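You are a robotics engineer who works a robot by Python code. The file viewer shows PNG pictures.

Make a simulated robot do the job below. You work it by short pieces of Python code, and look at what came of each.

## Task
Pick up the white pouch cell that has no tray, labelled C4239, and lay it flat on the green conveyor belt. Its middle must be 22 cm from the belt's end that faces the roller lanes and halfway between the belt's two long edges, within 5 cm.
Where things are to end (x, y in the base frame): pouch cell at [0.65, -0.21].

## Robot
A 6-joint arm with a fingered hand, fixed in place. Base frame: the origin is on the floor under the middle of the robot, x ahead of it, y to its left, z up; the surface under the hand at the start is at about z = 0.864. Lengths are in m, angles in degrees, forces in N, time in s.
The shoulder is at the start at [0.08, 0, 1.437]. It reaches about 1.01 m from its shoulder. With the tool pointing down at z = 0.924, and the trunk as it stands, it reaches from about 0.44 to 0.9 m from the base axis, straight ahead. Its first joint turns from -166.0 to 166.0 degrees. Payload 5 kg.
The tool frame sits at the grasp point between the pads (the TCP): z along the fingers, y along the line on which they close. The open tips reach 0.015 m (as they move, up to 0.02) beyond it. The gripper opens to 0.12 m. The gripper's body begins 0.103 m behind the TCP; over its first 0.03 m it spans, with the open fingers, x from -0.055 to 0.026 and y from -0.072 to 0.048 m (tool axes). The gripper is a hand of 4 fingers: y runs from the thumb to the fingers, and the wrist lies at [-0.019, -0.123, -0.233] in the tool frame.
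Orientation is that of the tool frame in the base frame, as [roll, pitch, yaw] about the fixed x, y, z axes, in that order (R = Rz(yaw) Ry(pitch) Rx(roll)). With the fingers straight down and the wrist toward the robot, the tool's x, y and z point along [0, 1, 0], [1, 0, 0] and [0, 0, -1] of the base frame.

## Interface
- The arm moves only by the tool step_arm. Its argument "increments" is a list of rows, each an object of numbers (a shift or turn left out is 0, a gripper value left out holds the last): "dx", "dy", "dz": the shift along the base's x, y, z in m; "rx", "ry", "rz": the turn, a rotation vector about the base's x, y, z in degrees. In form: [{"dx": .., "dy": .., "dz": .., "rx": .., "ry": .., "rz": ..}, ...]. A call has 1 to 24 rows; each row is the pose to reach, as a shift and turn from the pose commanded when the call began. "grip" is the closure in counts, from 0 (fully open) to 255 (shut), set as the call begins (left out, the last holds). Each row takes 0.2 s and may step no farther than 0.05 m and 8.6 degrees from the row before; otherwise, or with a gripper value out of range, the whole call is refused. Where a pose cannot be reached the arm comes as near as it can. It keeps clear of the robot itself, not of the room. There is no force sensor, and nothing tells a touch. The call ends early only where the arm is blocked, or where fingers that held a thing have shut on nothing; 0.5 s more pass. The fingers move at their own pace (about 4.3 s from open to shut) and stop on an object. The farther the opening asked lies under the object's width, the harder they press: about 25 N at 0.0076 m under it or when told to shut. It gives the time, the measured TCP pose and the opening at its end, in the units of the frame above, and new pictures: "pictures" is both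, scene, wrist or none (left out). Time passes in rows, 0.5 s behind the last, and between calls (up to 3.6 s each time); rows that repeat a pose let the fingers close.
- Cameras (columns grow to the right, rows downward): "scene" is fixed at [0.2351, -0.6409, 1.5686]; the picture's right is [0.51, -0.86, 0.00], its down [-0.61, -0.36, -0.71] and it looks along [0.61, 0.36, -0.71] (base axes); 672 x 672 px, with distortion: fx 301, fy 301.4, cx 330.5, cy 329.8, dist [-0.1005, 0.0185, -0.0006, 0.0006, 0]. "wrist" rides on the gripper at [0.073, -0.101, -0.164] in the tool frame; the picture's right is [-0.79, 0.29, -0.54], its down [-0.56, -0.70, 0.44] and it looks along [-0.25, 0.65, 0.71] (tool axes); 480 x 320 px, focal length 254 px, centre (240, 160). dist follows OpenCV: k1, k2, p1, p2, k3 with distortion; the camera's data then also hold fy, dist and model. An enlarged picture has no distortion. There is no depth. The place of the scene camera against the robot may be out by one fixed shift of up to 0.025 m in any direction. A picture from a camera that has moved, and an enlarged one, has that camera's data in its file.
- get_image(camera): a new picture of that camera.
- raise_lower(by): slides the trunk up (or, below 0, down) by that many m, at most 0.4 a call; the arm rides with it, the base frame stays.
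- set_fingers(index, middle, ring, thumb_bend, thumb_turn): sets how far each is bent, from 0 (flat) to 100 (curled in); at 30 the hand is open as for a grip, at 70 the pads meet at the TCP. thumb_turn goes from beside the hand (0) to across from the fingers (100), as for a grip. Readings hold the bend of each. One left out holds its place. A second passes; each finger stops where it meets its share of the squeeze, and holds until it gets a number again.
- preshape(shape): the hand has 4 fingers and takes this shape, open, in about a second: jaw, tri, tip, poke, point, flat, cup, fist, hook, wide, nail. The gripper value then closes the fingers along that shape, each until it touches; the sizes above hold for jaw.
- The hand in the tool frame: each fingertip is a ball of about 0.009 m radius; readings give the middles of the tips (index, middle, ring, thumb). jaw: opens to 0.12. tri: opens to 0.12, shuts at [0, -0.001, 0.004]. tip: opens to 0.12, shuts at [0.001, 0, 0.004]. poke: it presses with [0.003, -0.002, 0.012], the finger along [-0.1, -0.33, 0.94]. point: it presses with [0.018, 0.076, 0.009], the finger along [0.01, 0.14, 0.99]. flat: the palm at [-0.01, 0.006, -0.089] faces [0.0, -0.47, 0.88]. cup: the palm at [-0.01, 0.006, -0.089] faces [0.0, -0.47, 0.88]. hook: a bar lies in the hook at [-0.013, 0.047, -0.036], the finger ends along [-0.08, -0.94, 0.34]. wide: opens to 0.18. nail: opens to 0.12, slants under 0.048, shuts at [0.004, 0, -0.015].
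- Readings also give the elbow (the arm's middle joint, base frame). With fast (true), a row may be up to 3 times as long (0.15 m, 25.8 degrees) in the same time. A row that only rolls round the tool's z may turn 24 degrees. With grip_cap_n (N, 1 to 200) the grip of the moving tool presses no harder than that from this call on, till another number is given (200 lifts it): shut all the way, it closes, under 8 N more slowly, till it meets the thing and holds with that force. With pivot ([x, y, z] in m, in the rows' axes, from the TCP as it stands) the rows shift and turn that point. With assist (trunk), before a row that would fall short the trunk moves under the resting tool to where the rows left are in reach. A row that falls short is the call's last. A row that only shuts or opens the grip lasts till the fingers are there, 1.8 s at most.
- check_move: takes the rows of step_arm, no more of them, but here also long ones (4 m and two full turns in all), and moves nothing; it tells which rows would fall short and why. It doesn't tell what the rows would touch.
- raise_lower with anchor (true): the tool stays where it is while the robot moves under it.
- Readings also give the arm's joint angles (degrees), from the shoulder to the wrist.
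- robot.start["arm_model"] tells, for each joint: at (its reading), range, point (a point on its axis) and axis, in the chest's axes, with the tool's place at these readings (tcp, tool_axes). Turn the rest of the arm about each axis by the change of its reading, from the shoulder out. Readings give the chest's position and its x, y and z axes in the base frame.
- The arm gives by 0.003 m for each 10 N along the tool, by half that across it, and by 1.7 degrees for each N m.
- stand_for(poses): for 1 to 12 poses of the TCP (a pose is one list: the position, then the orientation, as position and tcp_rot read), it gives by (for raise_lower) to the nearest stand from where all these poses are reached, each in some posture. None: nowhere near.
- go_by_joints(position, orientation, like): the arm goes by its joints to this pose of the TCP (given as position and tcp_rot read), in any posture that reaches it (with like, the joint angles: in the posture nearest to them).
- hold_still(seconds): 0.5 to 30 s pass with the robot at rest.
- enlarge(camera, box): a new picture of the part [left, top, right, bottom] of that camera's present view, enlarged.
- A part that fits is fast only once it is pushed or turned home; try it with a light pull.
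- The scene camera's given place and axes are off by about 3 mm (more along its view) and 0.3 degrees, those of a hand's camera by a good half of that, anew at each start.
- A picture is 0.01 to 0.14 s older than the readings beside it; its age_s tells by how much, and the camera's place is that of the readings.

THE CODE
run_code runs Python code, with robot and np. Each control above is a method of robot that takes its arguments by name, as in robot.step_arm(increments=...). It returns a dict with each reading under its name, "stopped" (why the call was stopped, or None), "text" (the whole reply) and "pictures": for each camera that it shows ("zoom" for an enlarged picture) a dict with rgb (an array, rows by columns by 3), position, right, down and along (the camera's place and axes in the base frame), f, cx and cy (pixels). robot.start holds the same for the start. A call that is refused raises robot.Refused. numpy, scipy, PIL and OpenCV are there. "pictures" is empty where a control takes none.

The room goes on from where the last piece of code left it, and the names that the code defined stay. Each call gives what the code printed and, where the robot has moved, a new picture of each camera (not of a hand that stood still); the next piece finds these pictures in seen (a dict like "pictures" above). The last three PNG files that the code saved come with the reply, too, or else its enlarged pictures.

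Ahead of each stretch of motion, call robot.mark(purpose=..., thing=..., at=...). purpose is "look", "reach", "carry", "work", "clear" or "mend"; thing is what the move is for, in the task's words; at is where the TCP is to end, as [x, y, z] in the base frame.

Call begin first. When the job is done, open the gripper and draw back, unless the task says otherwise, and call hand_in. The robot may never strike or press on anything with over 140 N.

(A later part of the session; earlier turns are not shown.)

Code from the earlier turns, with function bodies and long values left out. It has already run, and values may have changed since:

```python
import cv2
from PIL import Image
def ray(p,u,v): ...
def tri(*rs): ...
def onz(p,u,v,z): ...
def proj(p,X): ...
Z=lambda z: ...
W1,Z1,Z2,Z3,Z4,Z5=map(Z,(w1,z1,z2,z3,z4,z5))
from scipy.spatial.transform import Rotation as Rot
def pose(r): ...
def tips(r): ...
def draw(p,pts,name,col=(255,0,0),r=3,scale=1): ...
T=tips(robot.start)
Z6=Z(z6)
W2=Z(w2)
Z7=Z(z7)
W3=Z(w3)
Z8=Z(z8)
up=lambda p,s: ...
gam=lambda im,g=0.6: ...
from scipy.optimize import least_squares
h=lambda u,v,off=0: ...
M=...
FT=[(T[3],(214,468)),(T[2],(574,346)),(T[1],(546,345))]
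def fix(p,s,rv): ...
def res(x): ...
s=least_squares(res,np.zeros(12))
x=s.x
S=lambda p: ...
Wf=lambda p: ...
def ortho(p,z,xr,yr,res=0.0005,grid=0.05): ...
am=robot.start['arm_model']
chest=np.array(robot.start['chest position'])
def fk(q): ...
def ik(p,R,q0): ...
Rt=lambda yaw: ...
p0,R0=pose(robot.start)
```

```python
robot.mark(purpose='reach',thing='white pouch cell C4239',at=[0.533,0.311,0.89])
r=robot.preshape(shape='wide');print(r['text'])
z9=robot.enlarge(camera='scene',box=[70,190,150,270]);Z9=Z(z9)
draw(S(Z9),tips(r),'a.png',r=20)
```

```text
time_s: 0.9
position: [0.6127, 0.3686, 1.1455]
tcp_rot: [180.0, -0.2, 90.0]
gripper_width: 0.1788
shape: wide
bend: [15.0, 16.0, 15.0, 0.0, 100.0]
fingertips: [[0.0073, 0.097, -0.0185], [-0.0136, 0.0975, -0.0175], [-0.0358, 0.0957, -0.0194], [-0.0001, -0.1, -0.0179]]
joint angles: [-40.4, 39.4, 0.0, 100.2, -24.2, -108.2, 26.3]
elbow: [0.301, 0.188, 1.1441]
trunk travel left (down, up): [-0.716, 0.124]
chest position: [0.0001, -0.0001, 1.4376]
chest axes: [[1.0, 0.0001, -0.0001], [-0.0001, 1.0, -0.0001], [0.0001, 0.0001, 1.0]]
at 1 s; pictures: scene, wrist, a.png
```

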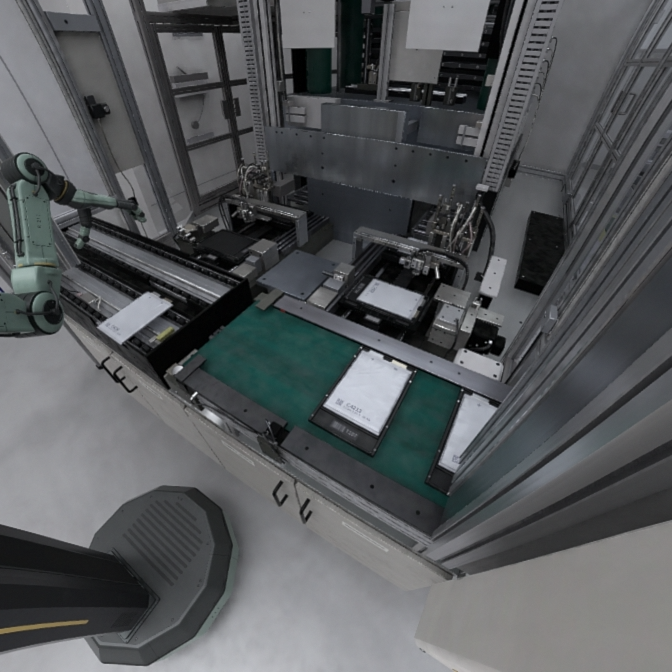

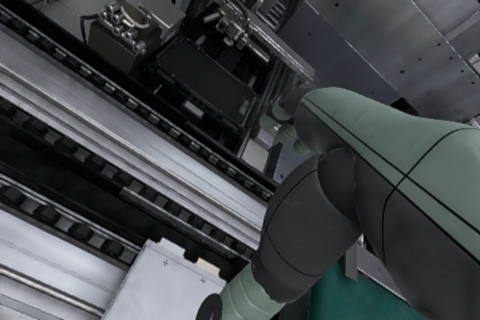

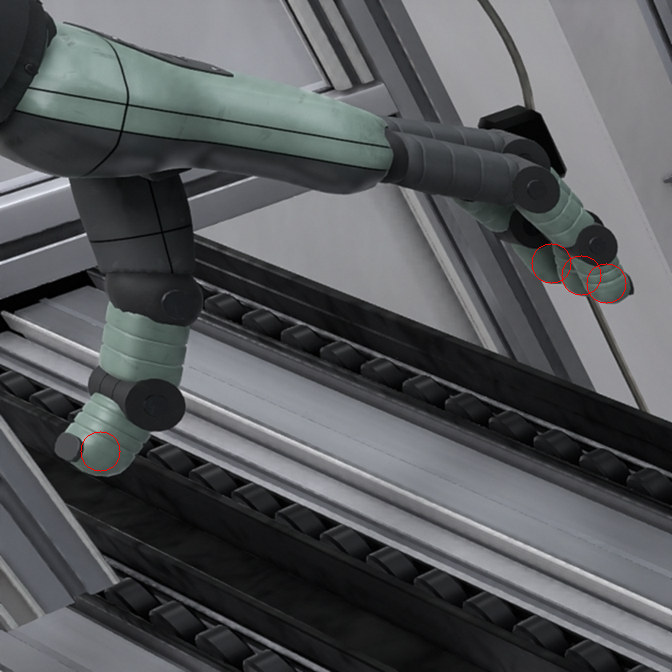

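```python
cmd={'p':np.array([0.6127,0.3685,1.1455]),'R':Rot.from_euler('xyz',[180,-0.2,90],degrees=True).as_matrix()}
def ease(n):
    t=np.arange(1,n+1)/n;return 3*t**2-2*t**3
def mkrows(ps,Rs):
    rows=[]
    for p,R in zip(ps,Rs):
        d=np.array(p)-cmd['p'];rv=Rot.from_matrix(R@cmd['R'].T).as_rotvec(degrees=True)
        rows.append(dict(dx=float(d[0]),dy=float(d[1]),dz=float(d[2]),rx=float(rv[0]),ry=float(rv[1]),rz=float(rv[2])))
    return rows
def run(ps,Rs,**k):
    r=robot.step_arm(increments=mkrows(ps,Rs),**k);cmd['p']=np.array(ps[-1]);cmd['R']=Rs[-1];print(r['stopped']);print(r['text']);print(tips(r));return r
def line(p,R,n):
    rv=Rot.from_matrix(R@cmd['R'].T).as_rotvec()
    return [cmd['p']+(np.array(p)-cmd['p'])*s for s in ease(n)],[Rot.from_rotvec(rv*s).as_matrix()@cmd['R'] for s in ease(n)]
way=[[.528,.311,.95],[.528,.311,.888],[.528,.311,.965]]+[[.528+.117*s,.311-.521*s,.968] for s in np.linspace(.1,1,10)]+[[.645,-.21,.895],[.645,-.21,.98]]
q=np.array([-22,23,0,97,35,-102,-55.])
for p in way:
    q,e=ik(np.array(p),Rt(180),q);print(np.round(p,3),np.round(q))
ck=robot.check_move(increments=mkrows(way,[Rt(180)]*len(way)));print(ck['text'])
if 'would fall short: row' not in ck['text']:
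    r=run(*line([.528,.311,.95],Rt(180),17),grip=14)
```

```text
[0.528 0.311 0.95 ] [-22.  21.   0.  95.  34. -98. -58.]
[0.528 0.311 0.888] [-22.  19.  -0.  87.  34. -90. -63.]
[0.528 0.311 0.965] [ -22.   22.    0.   96.   35. -100.  -56.]
[0.54  0.259 0.968] [ -16.   21.    0.   98.   37. -104.  -60.]
[0.551 0.207 0.968] [ -10.   21.    0.   98.   38. -107.  -65.]
[0.563 0.155 0.968] [  -4.   22.    0.   97.   40. -110.  -69.]
[0.575 0.103 0.968] [   2.   23.   -0.   94.   41. -113.  -74.]
[0.586 0.05  0.968] [   8.   25.    0.   91.   41. -115.  -79.]
[ 0.598 -0.002  0.968] [  13.   28.   -0.   86.   41. -117.  -85.]
[ 0.61  -0.054  0.968] [  18.   32.    0.   80.   40. -118.  -90.]
[ 0.622 -0.106  0.968] [  22.   36.   -0.   72.   39. -118.  -96.]
[ 0.633 -0.158  0.968] [  26.   41.   -0.   62.   37. -117. -103.]
[ 0.645 -0.21   0.968] [  30.   48.   -0.   49.   35. -113. -110.]
[ 0.645 -0.21   0.895] [  30.   51.    0.   31.   32. -101. -119.]
[ 0.645 -0.21   0.98 ] [  30.   49.    0.   51.   35. -115. -109.]
would fall short: row 9, 10, 11, 12, 13 (row 9: joint 5 at its end (1 is at the shoulder); short by 0.053 m and 0.0 degrees; another posture of the arm reaches the last pose; with assist the robot looks for a place from which the rows are in reach)
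fingertips at the last pose, as now bent (base frame): [[0.637, -0.113, 1.0], [0.659, -0.112, 0.999], [0.681, -0.114, 1.001], [0.645, -0.31, 1.0]]
at 1 s; pictures: scene, wrist
```

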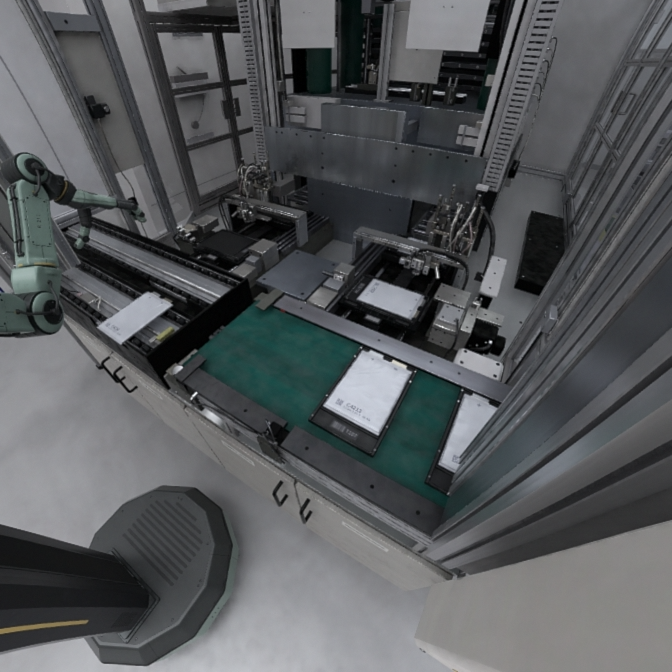

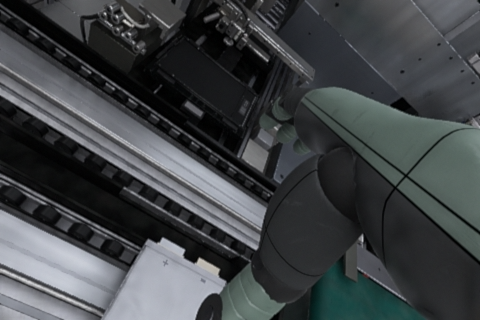

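```python
for yaw,z in ((180,.968),(170,.968)):
  print(yaw,z)
  for X in (.58,.61,.64,.66,.68):
    q=np.array([-22,23,0,97,35,-102,-55.]);o=[]
    for Y in (.2,.1,.05,0,-.05,-.1,-.15,-.21):
        q,e=ik(np.array([X,Y,z]),Rt(yaw),q);o.append('%d/%d'%(round(q[5]),q[3]))
    print(X,o)
def bez(P,s):
    P=[np.array(p,float) for p in P]
    while len(P)>1:P=[a+(b-a)*s for a,b in zip(P,P[1:])]
    return P[0]
way=[[.528,.311,.95],[.528,.311,.888],[.528,.311,.965]]+[bez([[.528,.311,.965],[.70,.1,.965],[.645,-.21,.96]],s) for s in np.linspace(.1,1,10)]+[[.645,-.21,.885],[.645,-.21,.96]]
q=np.array([-22,23,0,97,35,-102,-55.])
for p in way:
    q,e=ik(np.array(p),Rt(180),q);print(np.round(p,3),np.round(q))
ck=robot.check_move(increments=mkrows(way,[Rt(180)]*len(way)));print(ck['text'])
```

```text
180 0.968
0.58 ['-106/92', '-113/93', '-116/92', '-118/90', '-120/87', '-122/82', '-123/77', '-123/68']
0.61 ['-104/85', '-111/86', '-113/85', '-116/83', '-118/80', '-119/75', '-119/69', '-119/60']
0.64 ['-102/77', '-108/79', '-111/78', '-113/75', '-115/72', '-116/67', '-116/61', '-114/50']
0.66 ['-100/72', '-106/73', '-109/72', '-111/70', '-112/66', '-113/61', '-113/54', '-110/42']
0.68 ['-98/66', '-104/68', '-107/66', '-108/64', '-110/60', '-110/54', '-109/46', '-105/29']
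170 0.968
0.58 ['-102/96', '-109/97', '-111/96', '-114/94', '-116/91', '-118/87', '-119/82', '-119/73']
0.61 ['-100/90', '-107/91', '-109/90', '-112/88', '-114/85', '-115/80', '-116/75', '-116/66']
0.64 ['-98/83', '-104/84', '-107/83', '-109/81', '-111/78', '-112/73', '-113/67', '-112/57']
0.66 ['-97/78', '-103/79', '-105/78', '-107/76', '-109/72', '-110/68', '-110/61', '-109/50']
0.68 ['-95/73', '-101/74', '-103/73', '-105/70', '-106/67', '-107/62', '-107/54', '-105/42']
[0.528 0.311 0.95 ] [-22.  21.   0.  95.  34. -98. -58.]
[0.528 0.311 0.888] [-22.  19.  -0.  87.  34. -90. -63.]
[0.528 0.311 0.965] [ -22.   22.    0.   96.   35. -100.  -56.]
[0.56  0.268 0.965] [ -16.   24.   -0.   93.   36. -102.  -61.]
[0.588 0.223 0.965] [ -11.   26.   -0.   89.   37. -104.  -66.]
[0.611 0.175 0.965] [  -5.   28.   -0.   86.   38. -106.  -71.]
[0.629 0.126 0.964] [  -0.   30.    0.   82.   39. -107.  -76.]
[0.643 0.075 0.964] [   5.   33.    0.   78.   39. -109.  -81.]
[0.653 0.022 0.963] [  10.   35.    0.   73.   39. -110.  -86.]
[ 0.658 -0.033  0.963] [  15.   38.   -0.   68.   39. -111.  -92.]
[ 0.658 -0.09   0.962] [  20.   41.    0.   63.   38. -112.  -98.]
[ 0.654 -0.149  0.961] [  25.   44.   -0.   56.   36. -113. -104.]
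[ 0.645 -0.21   0.96 ] [  30.   48.    0.   47.   34. -112. -111.]
[ 0.645 -0.21   0.885] [  30.   52.   -0.   27.   32.  -98. -120.]
[ 0.645 -0.21   0.96 ] [  30.   48.    0.   47.   34. -112. -111.]
every row is in reach
fingertips at the last pose, as now bent (base frame): [[0.637, -0.113, 0.98], [0.659, -0.112, 0.979], [0.681, -0.114, 0.981], [0.645, -0.31, 0.98]]
at 1 s; pictures: scene, wrist
```

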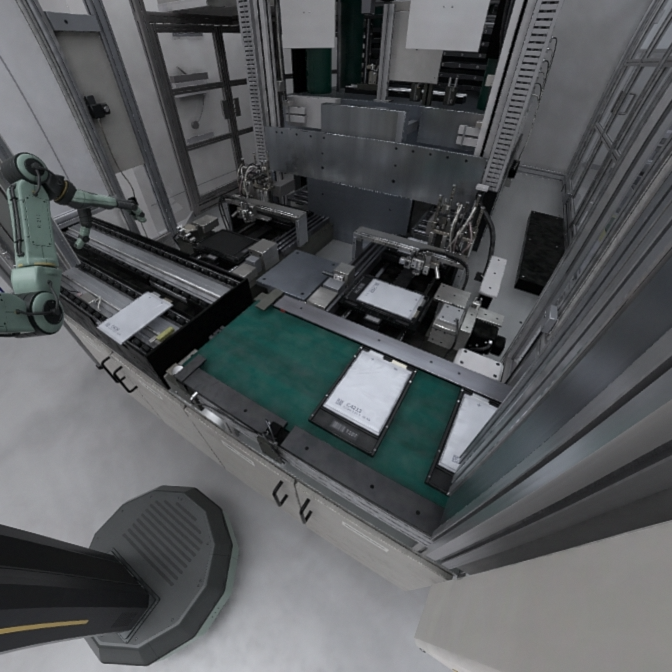

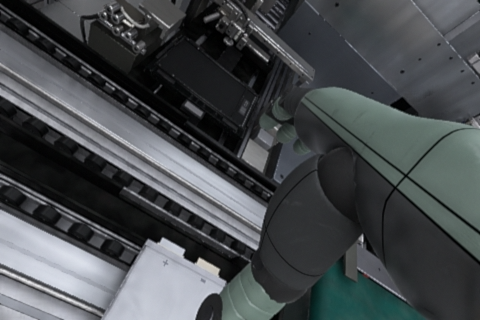

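```python
WA=seen['wrist']
wa=robot.enlarge(camera='wrist',box=[90,220,240,320]);WA1=Z(wa)
r=run(*line([.528,.311,.945],Rt(180),17),grip=14)
zb=robot.enlarge(camera='scene',box=[80,265,200,385]);ZB=Z(zb)
wb=robot.get_image(camera='wrist')['pictures']['wrist']
draw(S(ZB),tips(r),'a.png',r=12)
Image.fromarray(gam(up(wb,2.5),0.7)).save('b.png')
```

```text
None
time_s: 4.6
position: [0.5271, 0.3114, 0.9473]
tcp_rot: [179.9, 0.2, 180.0]
gripper_width: 0.1703
shape: wide
bend: [18.0, 18.0, 16.0, 0.0, 100.0]
fingertips: [[0.009, 0.0932, -0.0143], [-0.0139, 0.0935, -0.0129], [-0.0357, 0.0938, -0.0176], [0.0, -0.0943, -0.0158]]
joint angles: [-21.8, 20.6, 0.0, 94.8, 34.4, -98.0, -58.0]
elbow: [0.2457, 0.0679, 1.0702]
joints allow a turn about the tool's z of: [140.0, -40.0]
trunk travel left (down, up): [-0.716, 0.124]
chest position: [0.0001, -0.0002, 1.4376]
chest axes: [[1.0, 0.0, -0.0001], [0.0, 1.0, -0.0001], [0.0001, 0.0001, 1.0]]
[[0.518  0.4046 0.9617]
 [0.541  0.4049 0.9604]
 [0.5627 0.4052 0.9652]
 [0.527  0.2171 0.9629]]
at 5 s; pictures: scene, wrist, a.png, b.png
```

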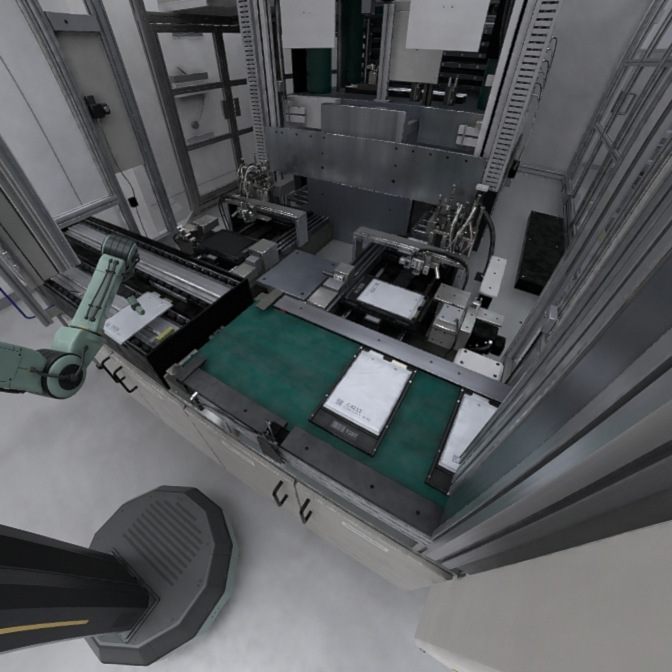

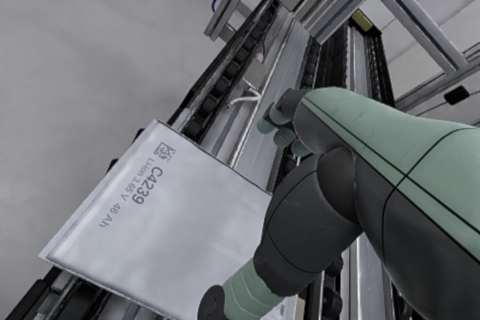

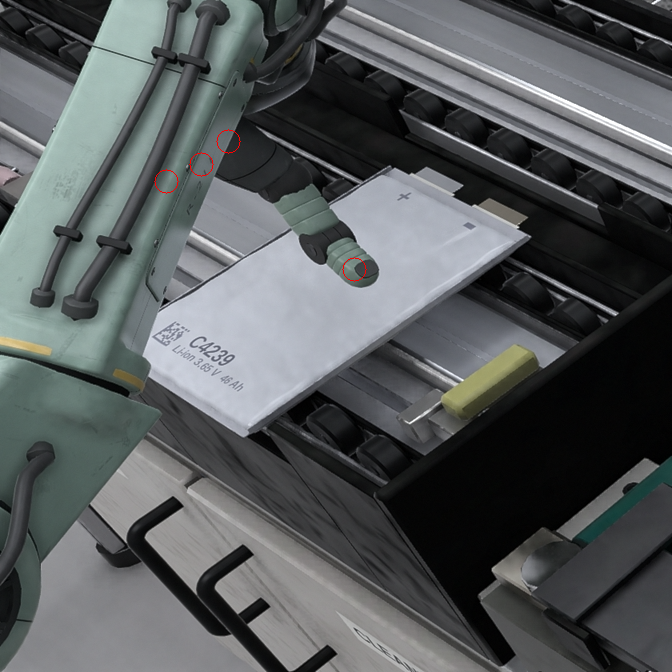

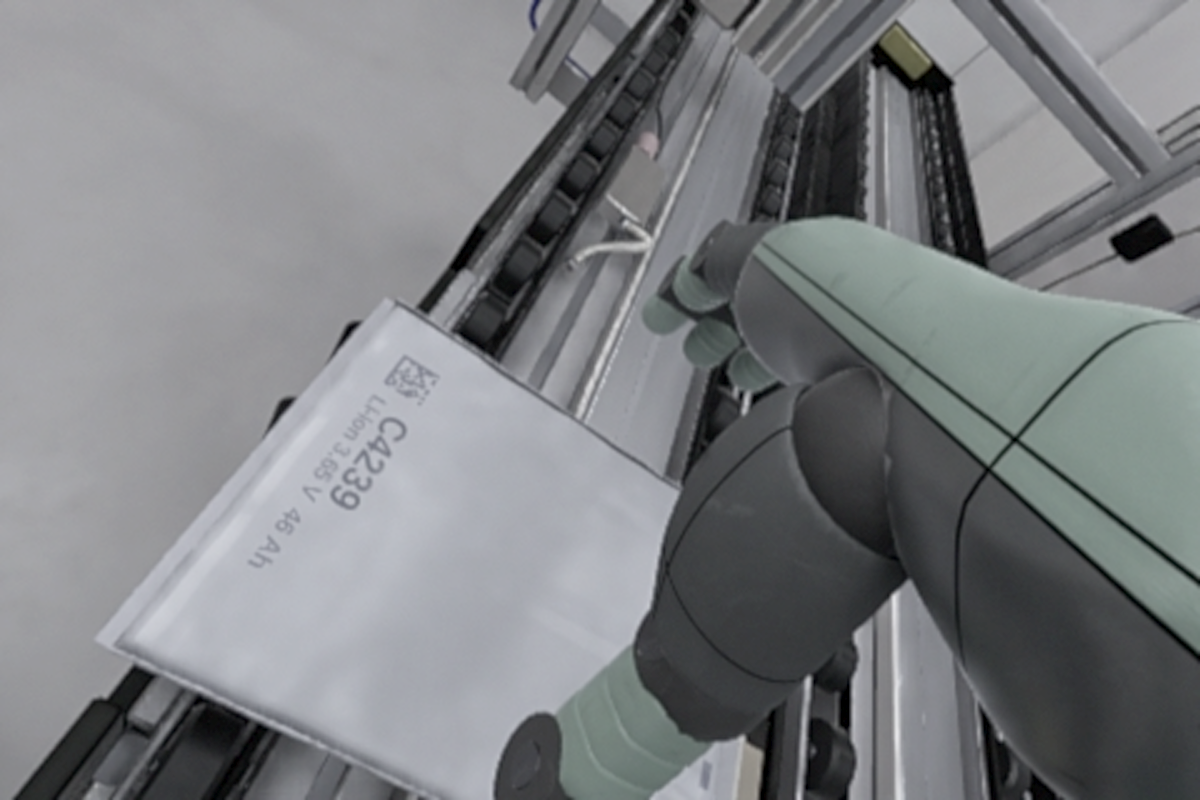

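```python
WB1=Z(robot.enlarge(camera='wrist',box=[120,110,240,190]))
WB2=Z(robot.enlarge(camera='wrist',box=[25,210,145,290]))
WB3=Z(robot.enlarge(camera='wrist',box=[240,260,330,320]))
Image.fromarray(np.vstack([up(WB1,2),up(WB2,2)])).save('a.png')
Image.fromarray(np.vstack([up(WB3,2),up(WA1,2)])).save('b.png')
ZC=Z(robot.enlarge(camera='scene',box=[110,322,138,350]))
Image.fromarray(gam(ZC['rgb'],.8)).save('c.png')
```

```text
at 5 s; pictures: a.png, b.png, c.png
```

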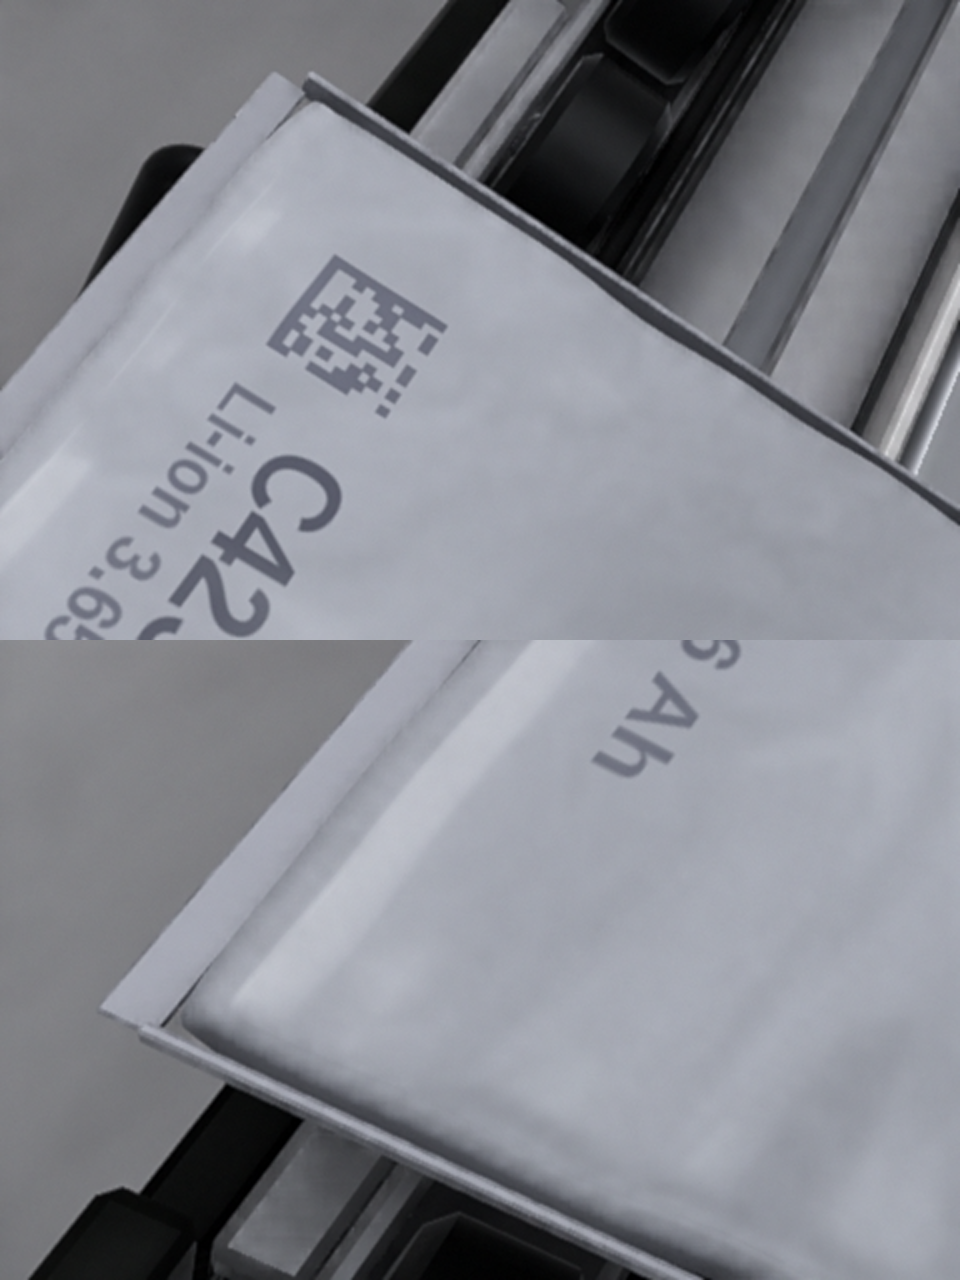

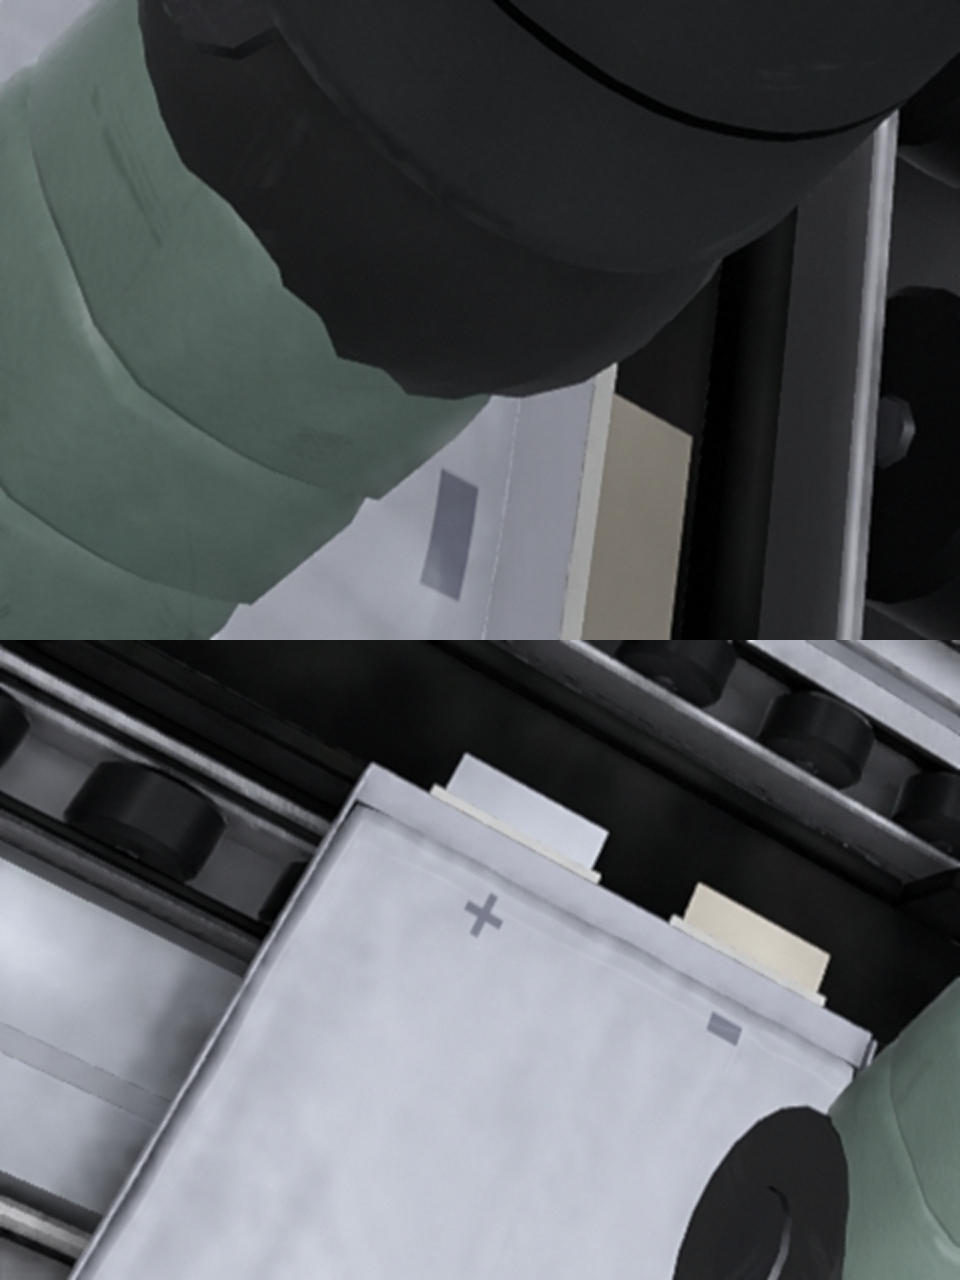

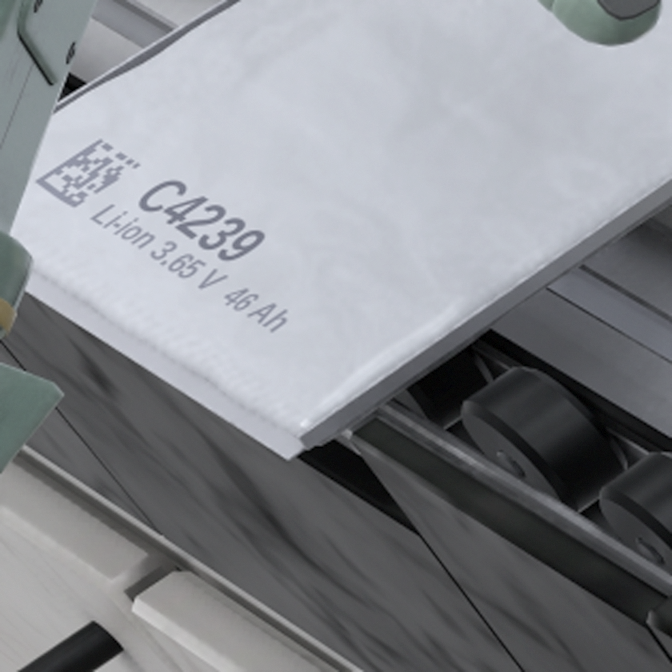

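```python
obs={}
for n,a,ua,b,ub in M: obs[n]=[('w0',a,ua),('s',b,ub)]
obs['minus']=[('w0',WA1,h(724,1029,640)),('w1',WB3,h(450,535)),('s',Z4,(394,290))]
obs['tabR1'].append(('w1',WB3,h(692,437)))
obs['tabR2']=[('w0',WA1,h(830,956,640)),('s',Z4,(526,271))]
obs['farR']=[('w0',WA1,h(876,1042,640)),('s',Z4,(531,314))]
obs['qr1']=[('w1',WB1,h(334,254)),('s',Z5,(213,254))]
obs['qr2']=[('w1',WB1,h(447,324)),('s',Z5,(260,221))]
obs['h']=[('w1',WB2,h(594,761,640)),('s',ZC,(275,332))]
obs['sealL']=[('w1',WB1,h(276,72)),('s',Z5,(116,279))]
obs['sealR']=[('w1',WB2,h(100,1009,640)),('s',ZC,(289,459))]
obs['foldL']=[('w1',WB1,h(311,74)),('s',Z5,(121,262))]
obs['foldR']=[('w1',WB2,h(143,1029,640)),('s',ZC,(303,439))]
names=list(obs)
def cam(k,p,x):
    if k=='s':return fix(p,x[:3],x[3:6])
    B=np.array([p['right'],p['down'],p['along']]).T
    i=12+6*int(k[1]) if k[1:].isdigit() else None
    e=x[i:i+6] if i else np.zeros(6)
    return fix(p,B@x[6:9]+e[:3],B@x[9:12]+e[3:])
Tw=np.array([0.6127,0.3686,1.1455])+(Rot.from_euler('xyz',[180,-.2,90],degrees=True).as_matrix()@np.array([[-0.0358,0.0957,-0.0194],[-0.0001,-0.1,-0.0179]]).T).T
FT2=[(Z6,X,uv) for X,uv in FT]+[(Z9,Tw[0],(608,282)),(Z9,Tw[1],(101,450)),(ZB,tips(r)[3],(358,269))]
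def res2(v):
    x=v[:24];P=v[24:].reshape(-1,3);rr=[]
    for n,X in zip(names,P):
        for k,p,uv in obs[n]: rr+=list((proj(cam(k,p,x),X)-uv)/p['f']/(0.0005 if k=='s' else 0.001))
    for p,X,uv in FT2: rr+=list((proj(cam('s',p,x),X)-uv)/p['f']/0.002)
    rr+=list(x[:3]/0.015)+list(x[3:6]/np.radians(.2))+list(x[6:9]/0.0015)+list(x[9:12]/np.radians(.15))
    for i in (12,18): rr+=list(x[i:i+3]/0.0004)+list(x[i+3:i+6]/np.radians(.07))
    return rr
P0=np.array([tri(*[ray(S(p) if k=='s' else p,*uv) for k,p,uv in obs[n]])[0] for n in names])
s2=least_squares(res2,np.r_[x[:6],np.zeros(18),P0.ravel()]);x2=s2.x[:24];PP=dict(zip(names,s2.x[24:].reshape(-1,3)))
sd=np.sqrt(np.diag(np.linalg.inv(s2.jac.T@s2.jac)))[24:].reshape(-1,3)
print(x2,np.abs(s2.fun).max(),np.std(s2.fun))
for n,d in zip(names,sd):print(n,PP[n],d)
S=lambda p:cam('s',p,x2);Wf=lambda p:cam('w',p,x2)
# right side: fold top and lower edge of the side, on plane y=const
def ony(p,u,v,y):
    o,d=ray(p,u,v);return o+d*(y-o[1])/d[1]
yR=PP['foldR'][1]
for uv in [(660,188),(660,196),(660,208),(500,300),(500,320)]:print(ony(S(ZC),*uv,yR))
Image.fromarray(ortho(cam('w1',wb,x2),0.897,(0.38,0.70),(0.15,0.5),res=0.0004)).save('a.png')
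```

```text
[ 0.015   0.0028 -0.0039 -0.003   0.0036 -0.0025  0.0003  0.0023  0.0008
 -0.0006 -0.0007  0.0006 -0.0001 -0.0001  0.      0.0002  0.     -0.0003
  0.0001  0.     -0.0001 -0.0001 -0.      0.0002] 1.562300517197809 0.3424588877529525
plus [0.6199 0.3441 0.9032] [0.0006 0.0009 0.0015]
tabL1 [0.6525 0.3657 0.8997] [0.0007 0.0009 0.0015]
tabL2 [0.6526 0.3241 0.8994] [0.0007 0.0009 0.0016]
tabR1 [0.6523 0.2957 0.8996] [0.0007 0.0008 0.0015]
corner [0.6383 0.3848 0.9023] [0.0007 0.001  0.0015]
red [ 0.8079 -0.1227  0.9048] [0.0018 0.0018 0.0022]
fingerA [ 0.7707 -0.0365  0.9166] [0.0015 0.0015 0.002 ]
fingerB [ 0.7709 -0.0751  0.9175] [0.0016 0.0016 0.0021]
scr1 [1.0325 0.3831 0.8552] [0.0025 0.0016 0.0024]
scr2 [1.033  0.5334 0.8553] [0.0026 0.002  0.0026]
scr3 [1.0321 0.3177 0.8553] [0.0024 0.0015 0.0024]
blk [1.1118 0.6081 0.9044] [0.0032 0.0025 0.0026]
pad [0.9951 0.4432 0.8388] [0.0023 0.0017 0.0025]
minus [0.6229 0.276  0.9034] [0.0007 0.0008 0.0015]
tabR2 [0.6523 0.2535 0.8996] [0.0008 0.0009 0.0016]
farR [0.6384 0.2332 0.9007] [0.0007 0.0009 0.0016]
qr1 [0.4474 0.3613 0.8997] [0.0009 0.0015 0.0018]
qr2 [0.463  0.3611 0.9011] [0.0009 0.0015 0.0018]
h [0.4474 0.2674 0.8989] [0.0009 0.0008 0.0015]
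sealL [0.4278 0.3843 0.8941] [0.001  0.0016 0.0019]
sealR [0.4279 0.2346 0.8937] [0.0009 0.0007 0.0015]
foldL [0.4316 0.384  0.8982] [0.0009 0.0017 0.0019]
foldR [0.4318 0.2342 0.8964] [0.0009 0.0007 0.0015]
[0.5212 0.2342 0.8992]
[0.5203 0.2342 0.8974]
[0.5189 0.2342 0.8946]
[0.4801 0.2342 0.898 ]
[0.4777 0.2342 0.8935]
at 5 s; pictures: a.png
```

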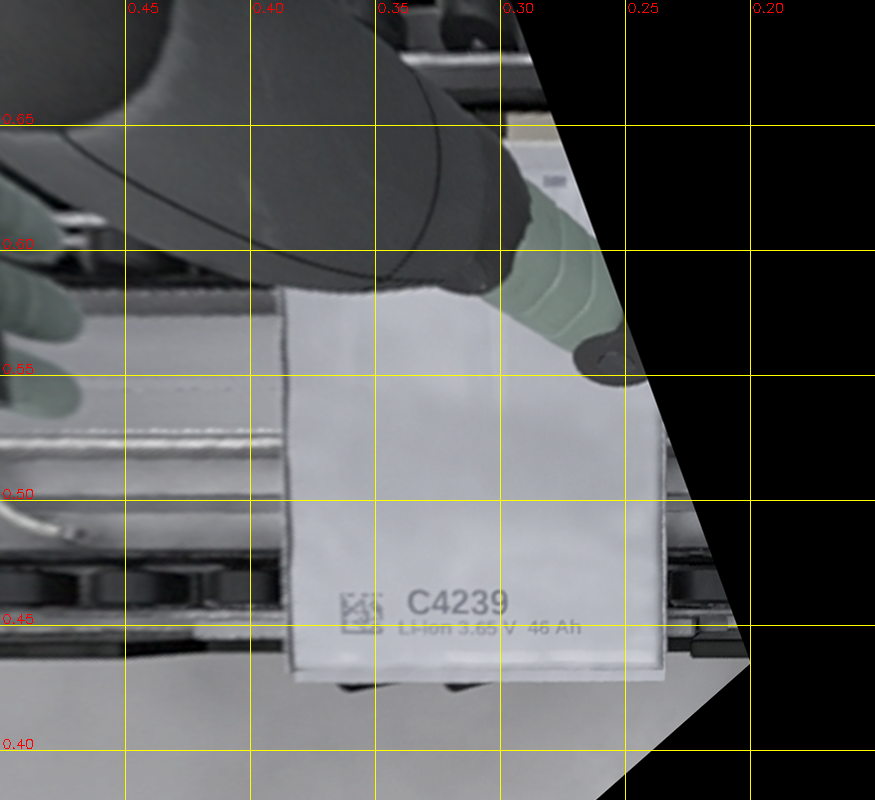

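```python
now=robot.get_image(camera='wrist');print(now['text'])
off=np.array(now.get('position',r['position']))-cmd['p'];print(off)
Rg=Rot.from_rotvec([1.2,0,0],degrees=True).as_matrix()@Rt(180)
r=run(*line(np.array([.529,.3095,.8885])-off,Rg,6),grip=24)
ZB=Z(robot.enlarge(camera='scene',box=[100,285,190,375]))
wc=robot.get_image(camera='wrist');print(wc['text']);wc=wc['pictures']['wrist']
draw(S(ZB),tips(r),'a.png',r=16)
Image.fromarray(gam(up(wc,2.5),0.8)).save('b.png')
```

```text
taken
[-0.0009  0.0004  0.0023]
None
time_s: 6.3
position: [0.5302, 0.3087, 0.8886]
tcp_rot: [178.8, 0.1, 179.9]
gripper_width: 0.1625
shape: wide
bend: [20.0, 20.0, 18.0, 0.0, 100.0]
fingertips: [[0.008, 0.0897, -0.0115], [-0.0144, 0.0911, -0.0103], [-0.0364, 0.0908, -0.014], [0.0001, -0.0919, -0.0098]]
joint angles: [-21.1, 18.3, 0.0, 87.6, 35.2, -90.0, -63.8]
elbow: [0.2341, 0.0579, 1.0646]
joints allow a turn about the tool's z of: [160.0, -70.0]
trunk travel left (down, up): [-0.716, 0.124]
chest position: [-0.0, -0.0003, 1.4376]
chest axes: [[1.0, 0.0, 0.0], [0.0, 1.0, 0.0], [0.0, 0.0, 1.0]]
[[0.5223 0.3982 0.902 ]
 [0.5447 0.3995 0.9008]
 [0.5667 0.3991 0.9046]
 [0.5299 0.2166 0.8965]]
taken
at 6 s; pictures: scene, wrist, a.png, b.png
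```

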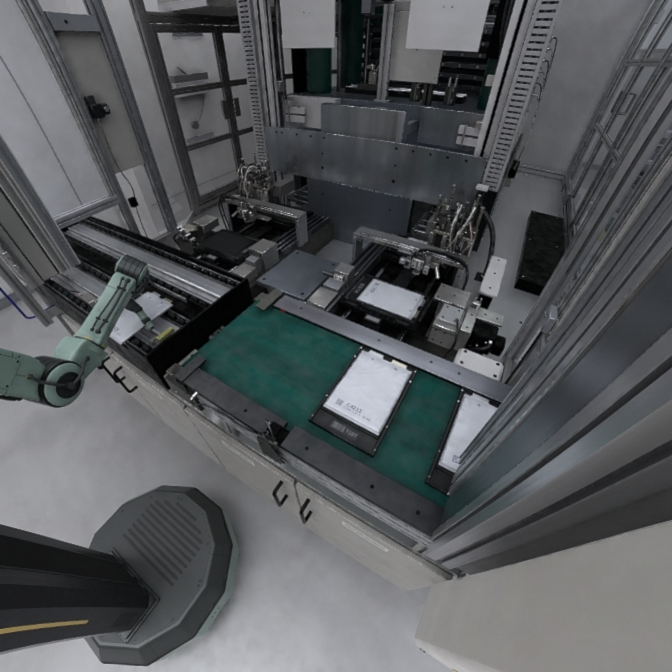

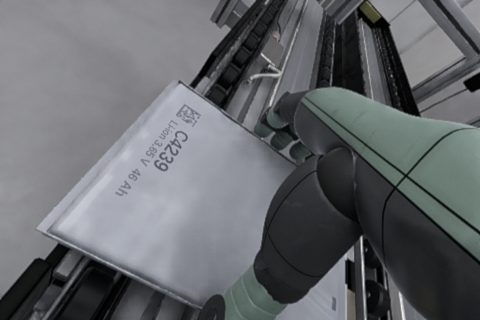

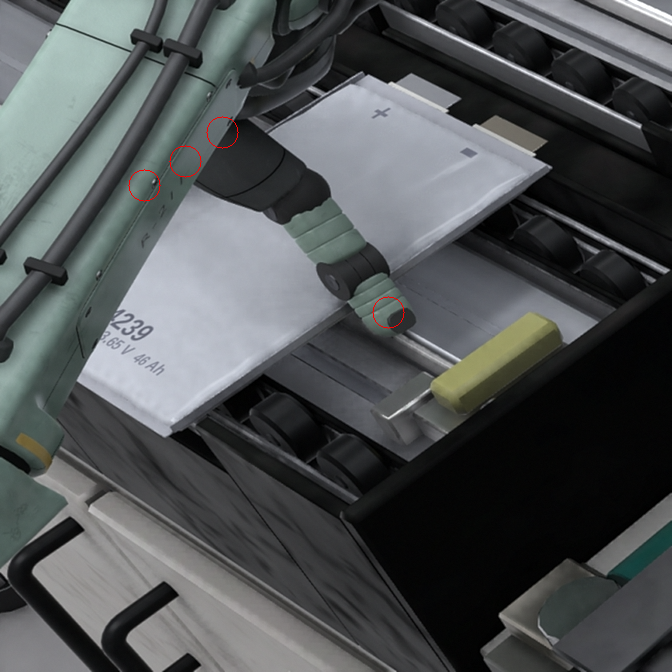

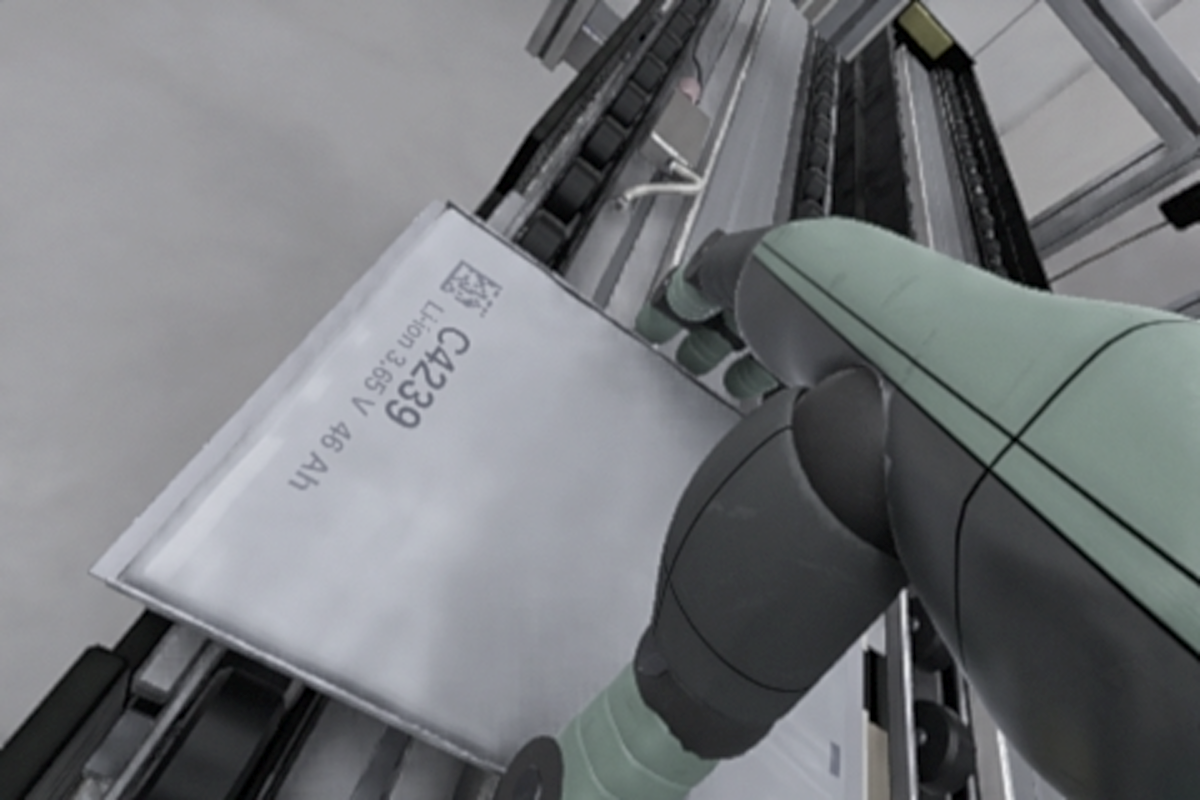

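```python
Rg=Rot.from_rotvec([0.3,0,0],degrees=True).as_matrix()@Rt(180)
pg=cmd['p']+np.array([-0.0005,0.0008,0.0005])
r=run([pg]*6,[Rg]*6,grip=255,grip_cap_n=25)
ZB=Z(robot.enlarge(camera='scene',box=[120,295,180,355]))
wd=robot.get_image(camera='wrist')['pictures']['wrist']
draw(S(ZB),tips(r),'a.png',r=24)
Image.fromarray(gam(up(wd,2.5),0.8)).save('b.png')
WD1=Z(robot.enlarge(camera='wrist',box=[220,100,340,180]));Image.fromarray(gam(up(WD1,2),0.8)).save('c.png')
```

```text
None
time_s: 7.9
position: [0.5298, 0.3103, 0.8882]
tcp_rot: [179.4, 0.0, -180.0]
gripper_width: 0.1464
shape: wide
bend: [25.0, 25.0, 24.0, 0.0, 100.0]
fingertips: [[0.0077, 0.0817, -0.0038], [-0.0143, 0.0813, -0.0038], [-0.0357, 0.0807, -0.0072], [0.0005, -0.0843, -0.0063]]
joint angles: [-21.5, 18.6, 0.0, 87.6, 34.5, -90.5, -63.3]
elbow: [0.233, 0.0622, 1.0623]
joints allow a turn about the tool's z of: [160.0, -70.0]
trunk travel left (down, up): [-0.716, 0.124]
chest position: [-0.0001, -0.0003, 1.4376]
chest axes: [[1.0, 0.0, 0.0001], [0.0, 1.0, 0.0], [-0.0001, 0.0, 1.0]]
[[0.5221 0.392  0.8929]
 [0.5441 0.3916 0.8929]
 [0.5655 0.3909 0.8962]
 [0.5293 0.2259 0.8936]]
at 8 s; pictures: scene, wrist, a.png, b.png, c.png
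```

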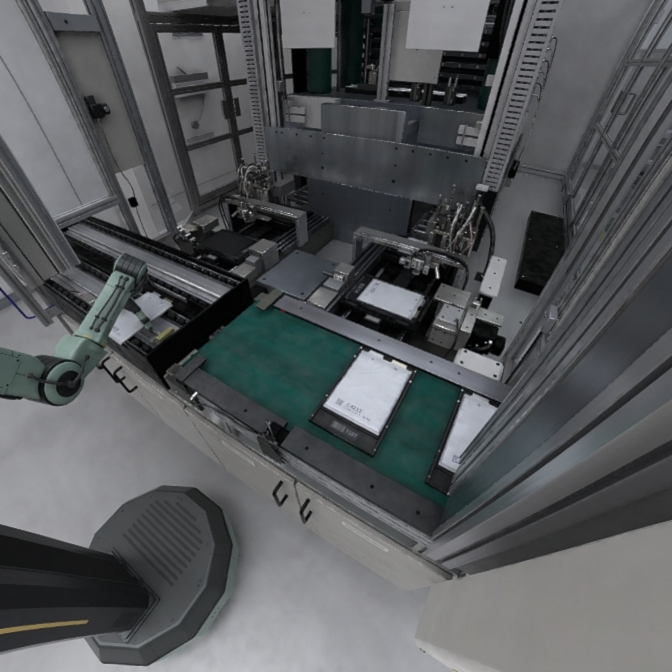

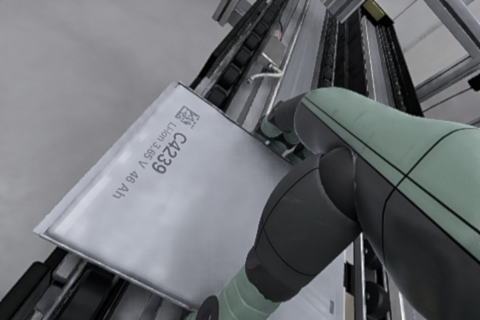

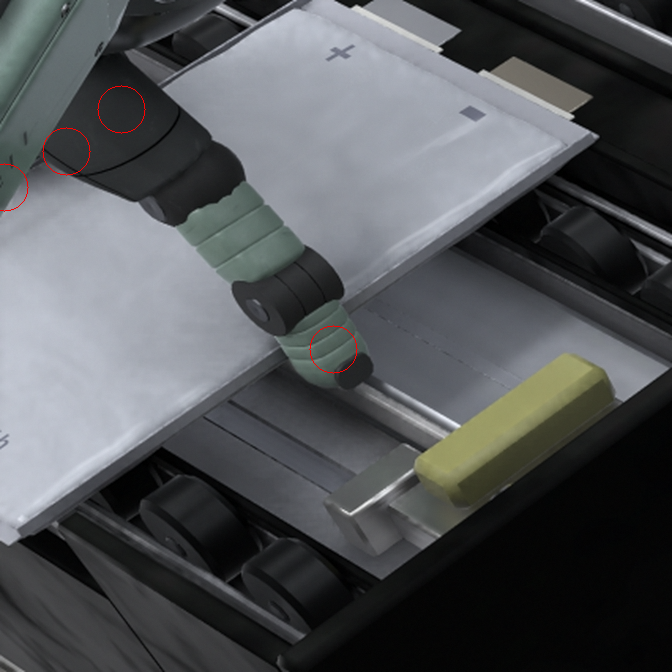

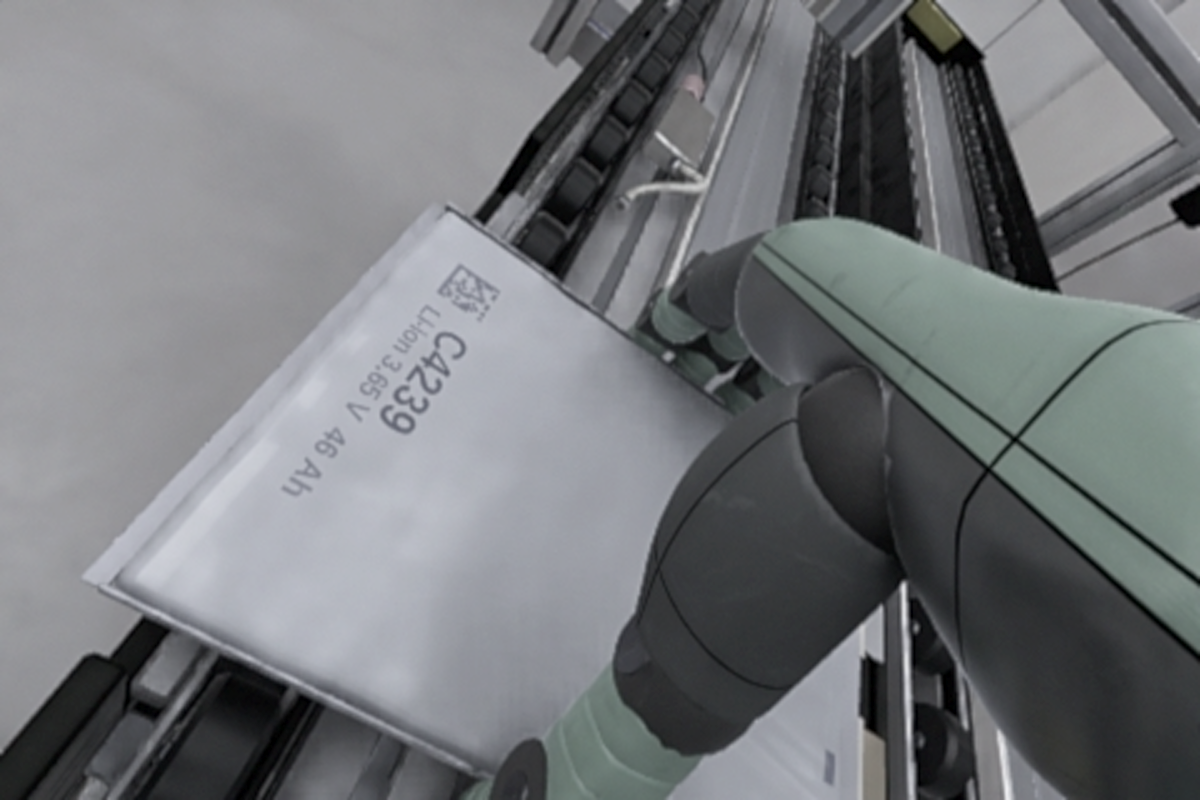

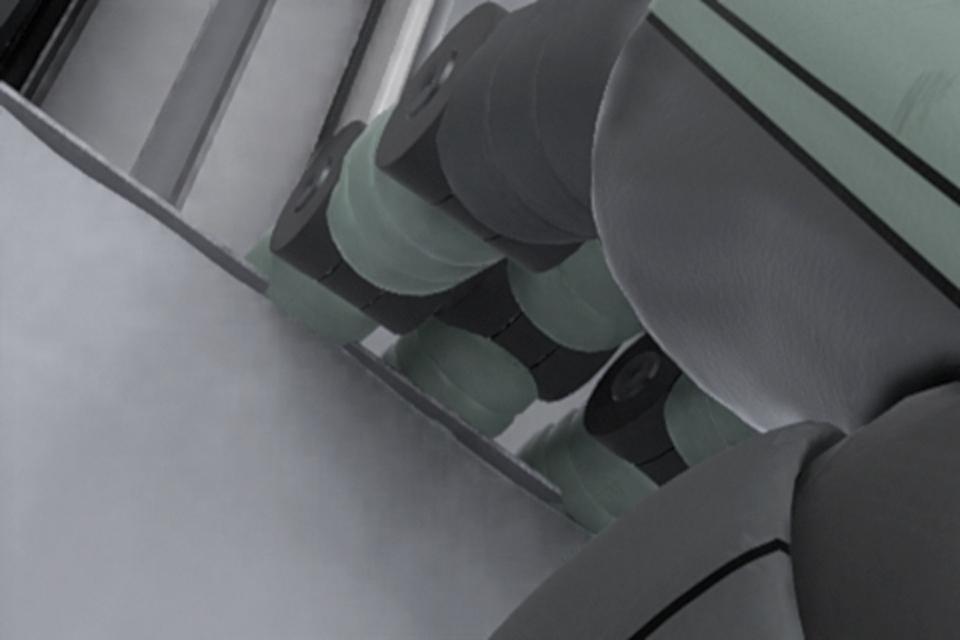

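```python
rg=r
robot.mark(purpose='carry',thing='white pouch cell C4239',at=[0.646,-0.209,0.904])
r=run(*line(cmd['p']+np.array([0.003,0,0.05]),Rg,6))
ZB=Z(robot.enlarge(camera='scene',box=[90,270,190,370]))
we=robot.get_image(camera='wrist')['pictures']['wrist']
draw(S(ZB),tips(r),'a.png',r=15)
Image.fromarray(gam(up(we,2.5),0.8)).save('b.png')
WE1=Z(robot.enlarge(camera='wrist',box=[220,100,340,180]));Image.fromarray(gam(up(WE1,2),0.8)).save('c.png')
```

```text
None
time_s: 9.4
position: [0.5319, 0.3096, 0.9387]
tcp_rot: [179.8, 0.0, 179.9]
gripper_width: 0.1462
shape: wide
bend: [25.0, 25.0, 24.0, 0.0, 100.0]
fingertips: [[0.0087, 0.0812, -0.0041], [-0.0143, 0.0813, -0.0038], [-0.0343, 0.0811, -0.0072], [0.0005, -0.0843, -0.0063]]
joint angles: [-21.5, 20.6, 0.0, 93.3, 34.5, -96.8, -59.0]
elbow: [0.2453, 0.0644, 1.069]
joints allow a turn about the tool's z of: [140.0, -40.0]
trunk travel left (down, up): [-0.716, 0.124]
chest position: [0.0006, 0.001, 1.4361]
chest axes: [[1.0, 0.0, -0.0006], [0.0, 1.0, -0.0004], [0.0006, 0.0004, 1.0]]
[[0.5233 0.3908 0.9431]
 [0.5463 0.3909 0.9428]
 [0.5663 0.3906 0.9462]
 [0.5313 0.2253 0.9447]]
at 9 s; pictures: scene, wrist, a.png, b.png, c.png
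```

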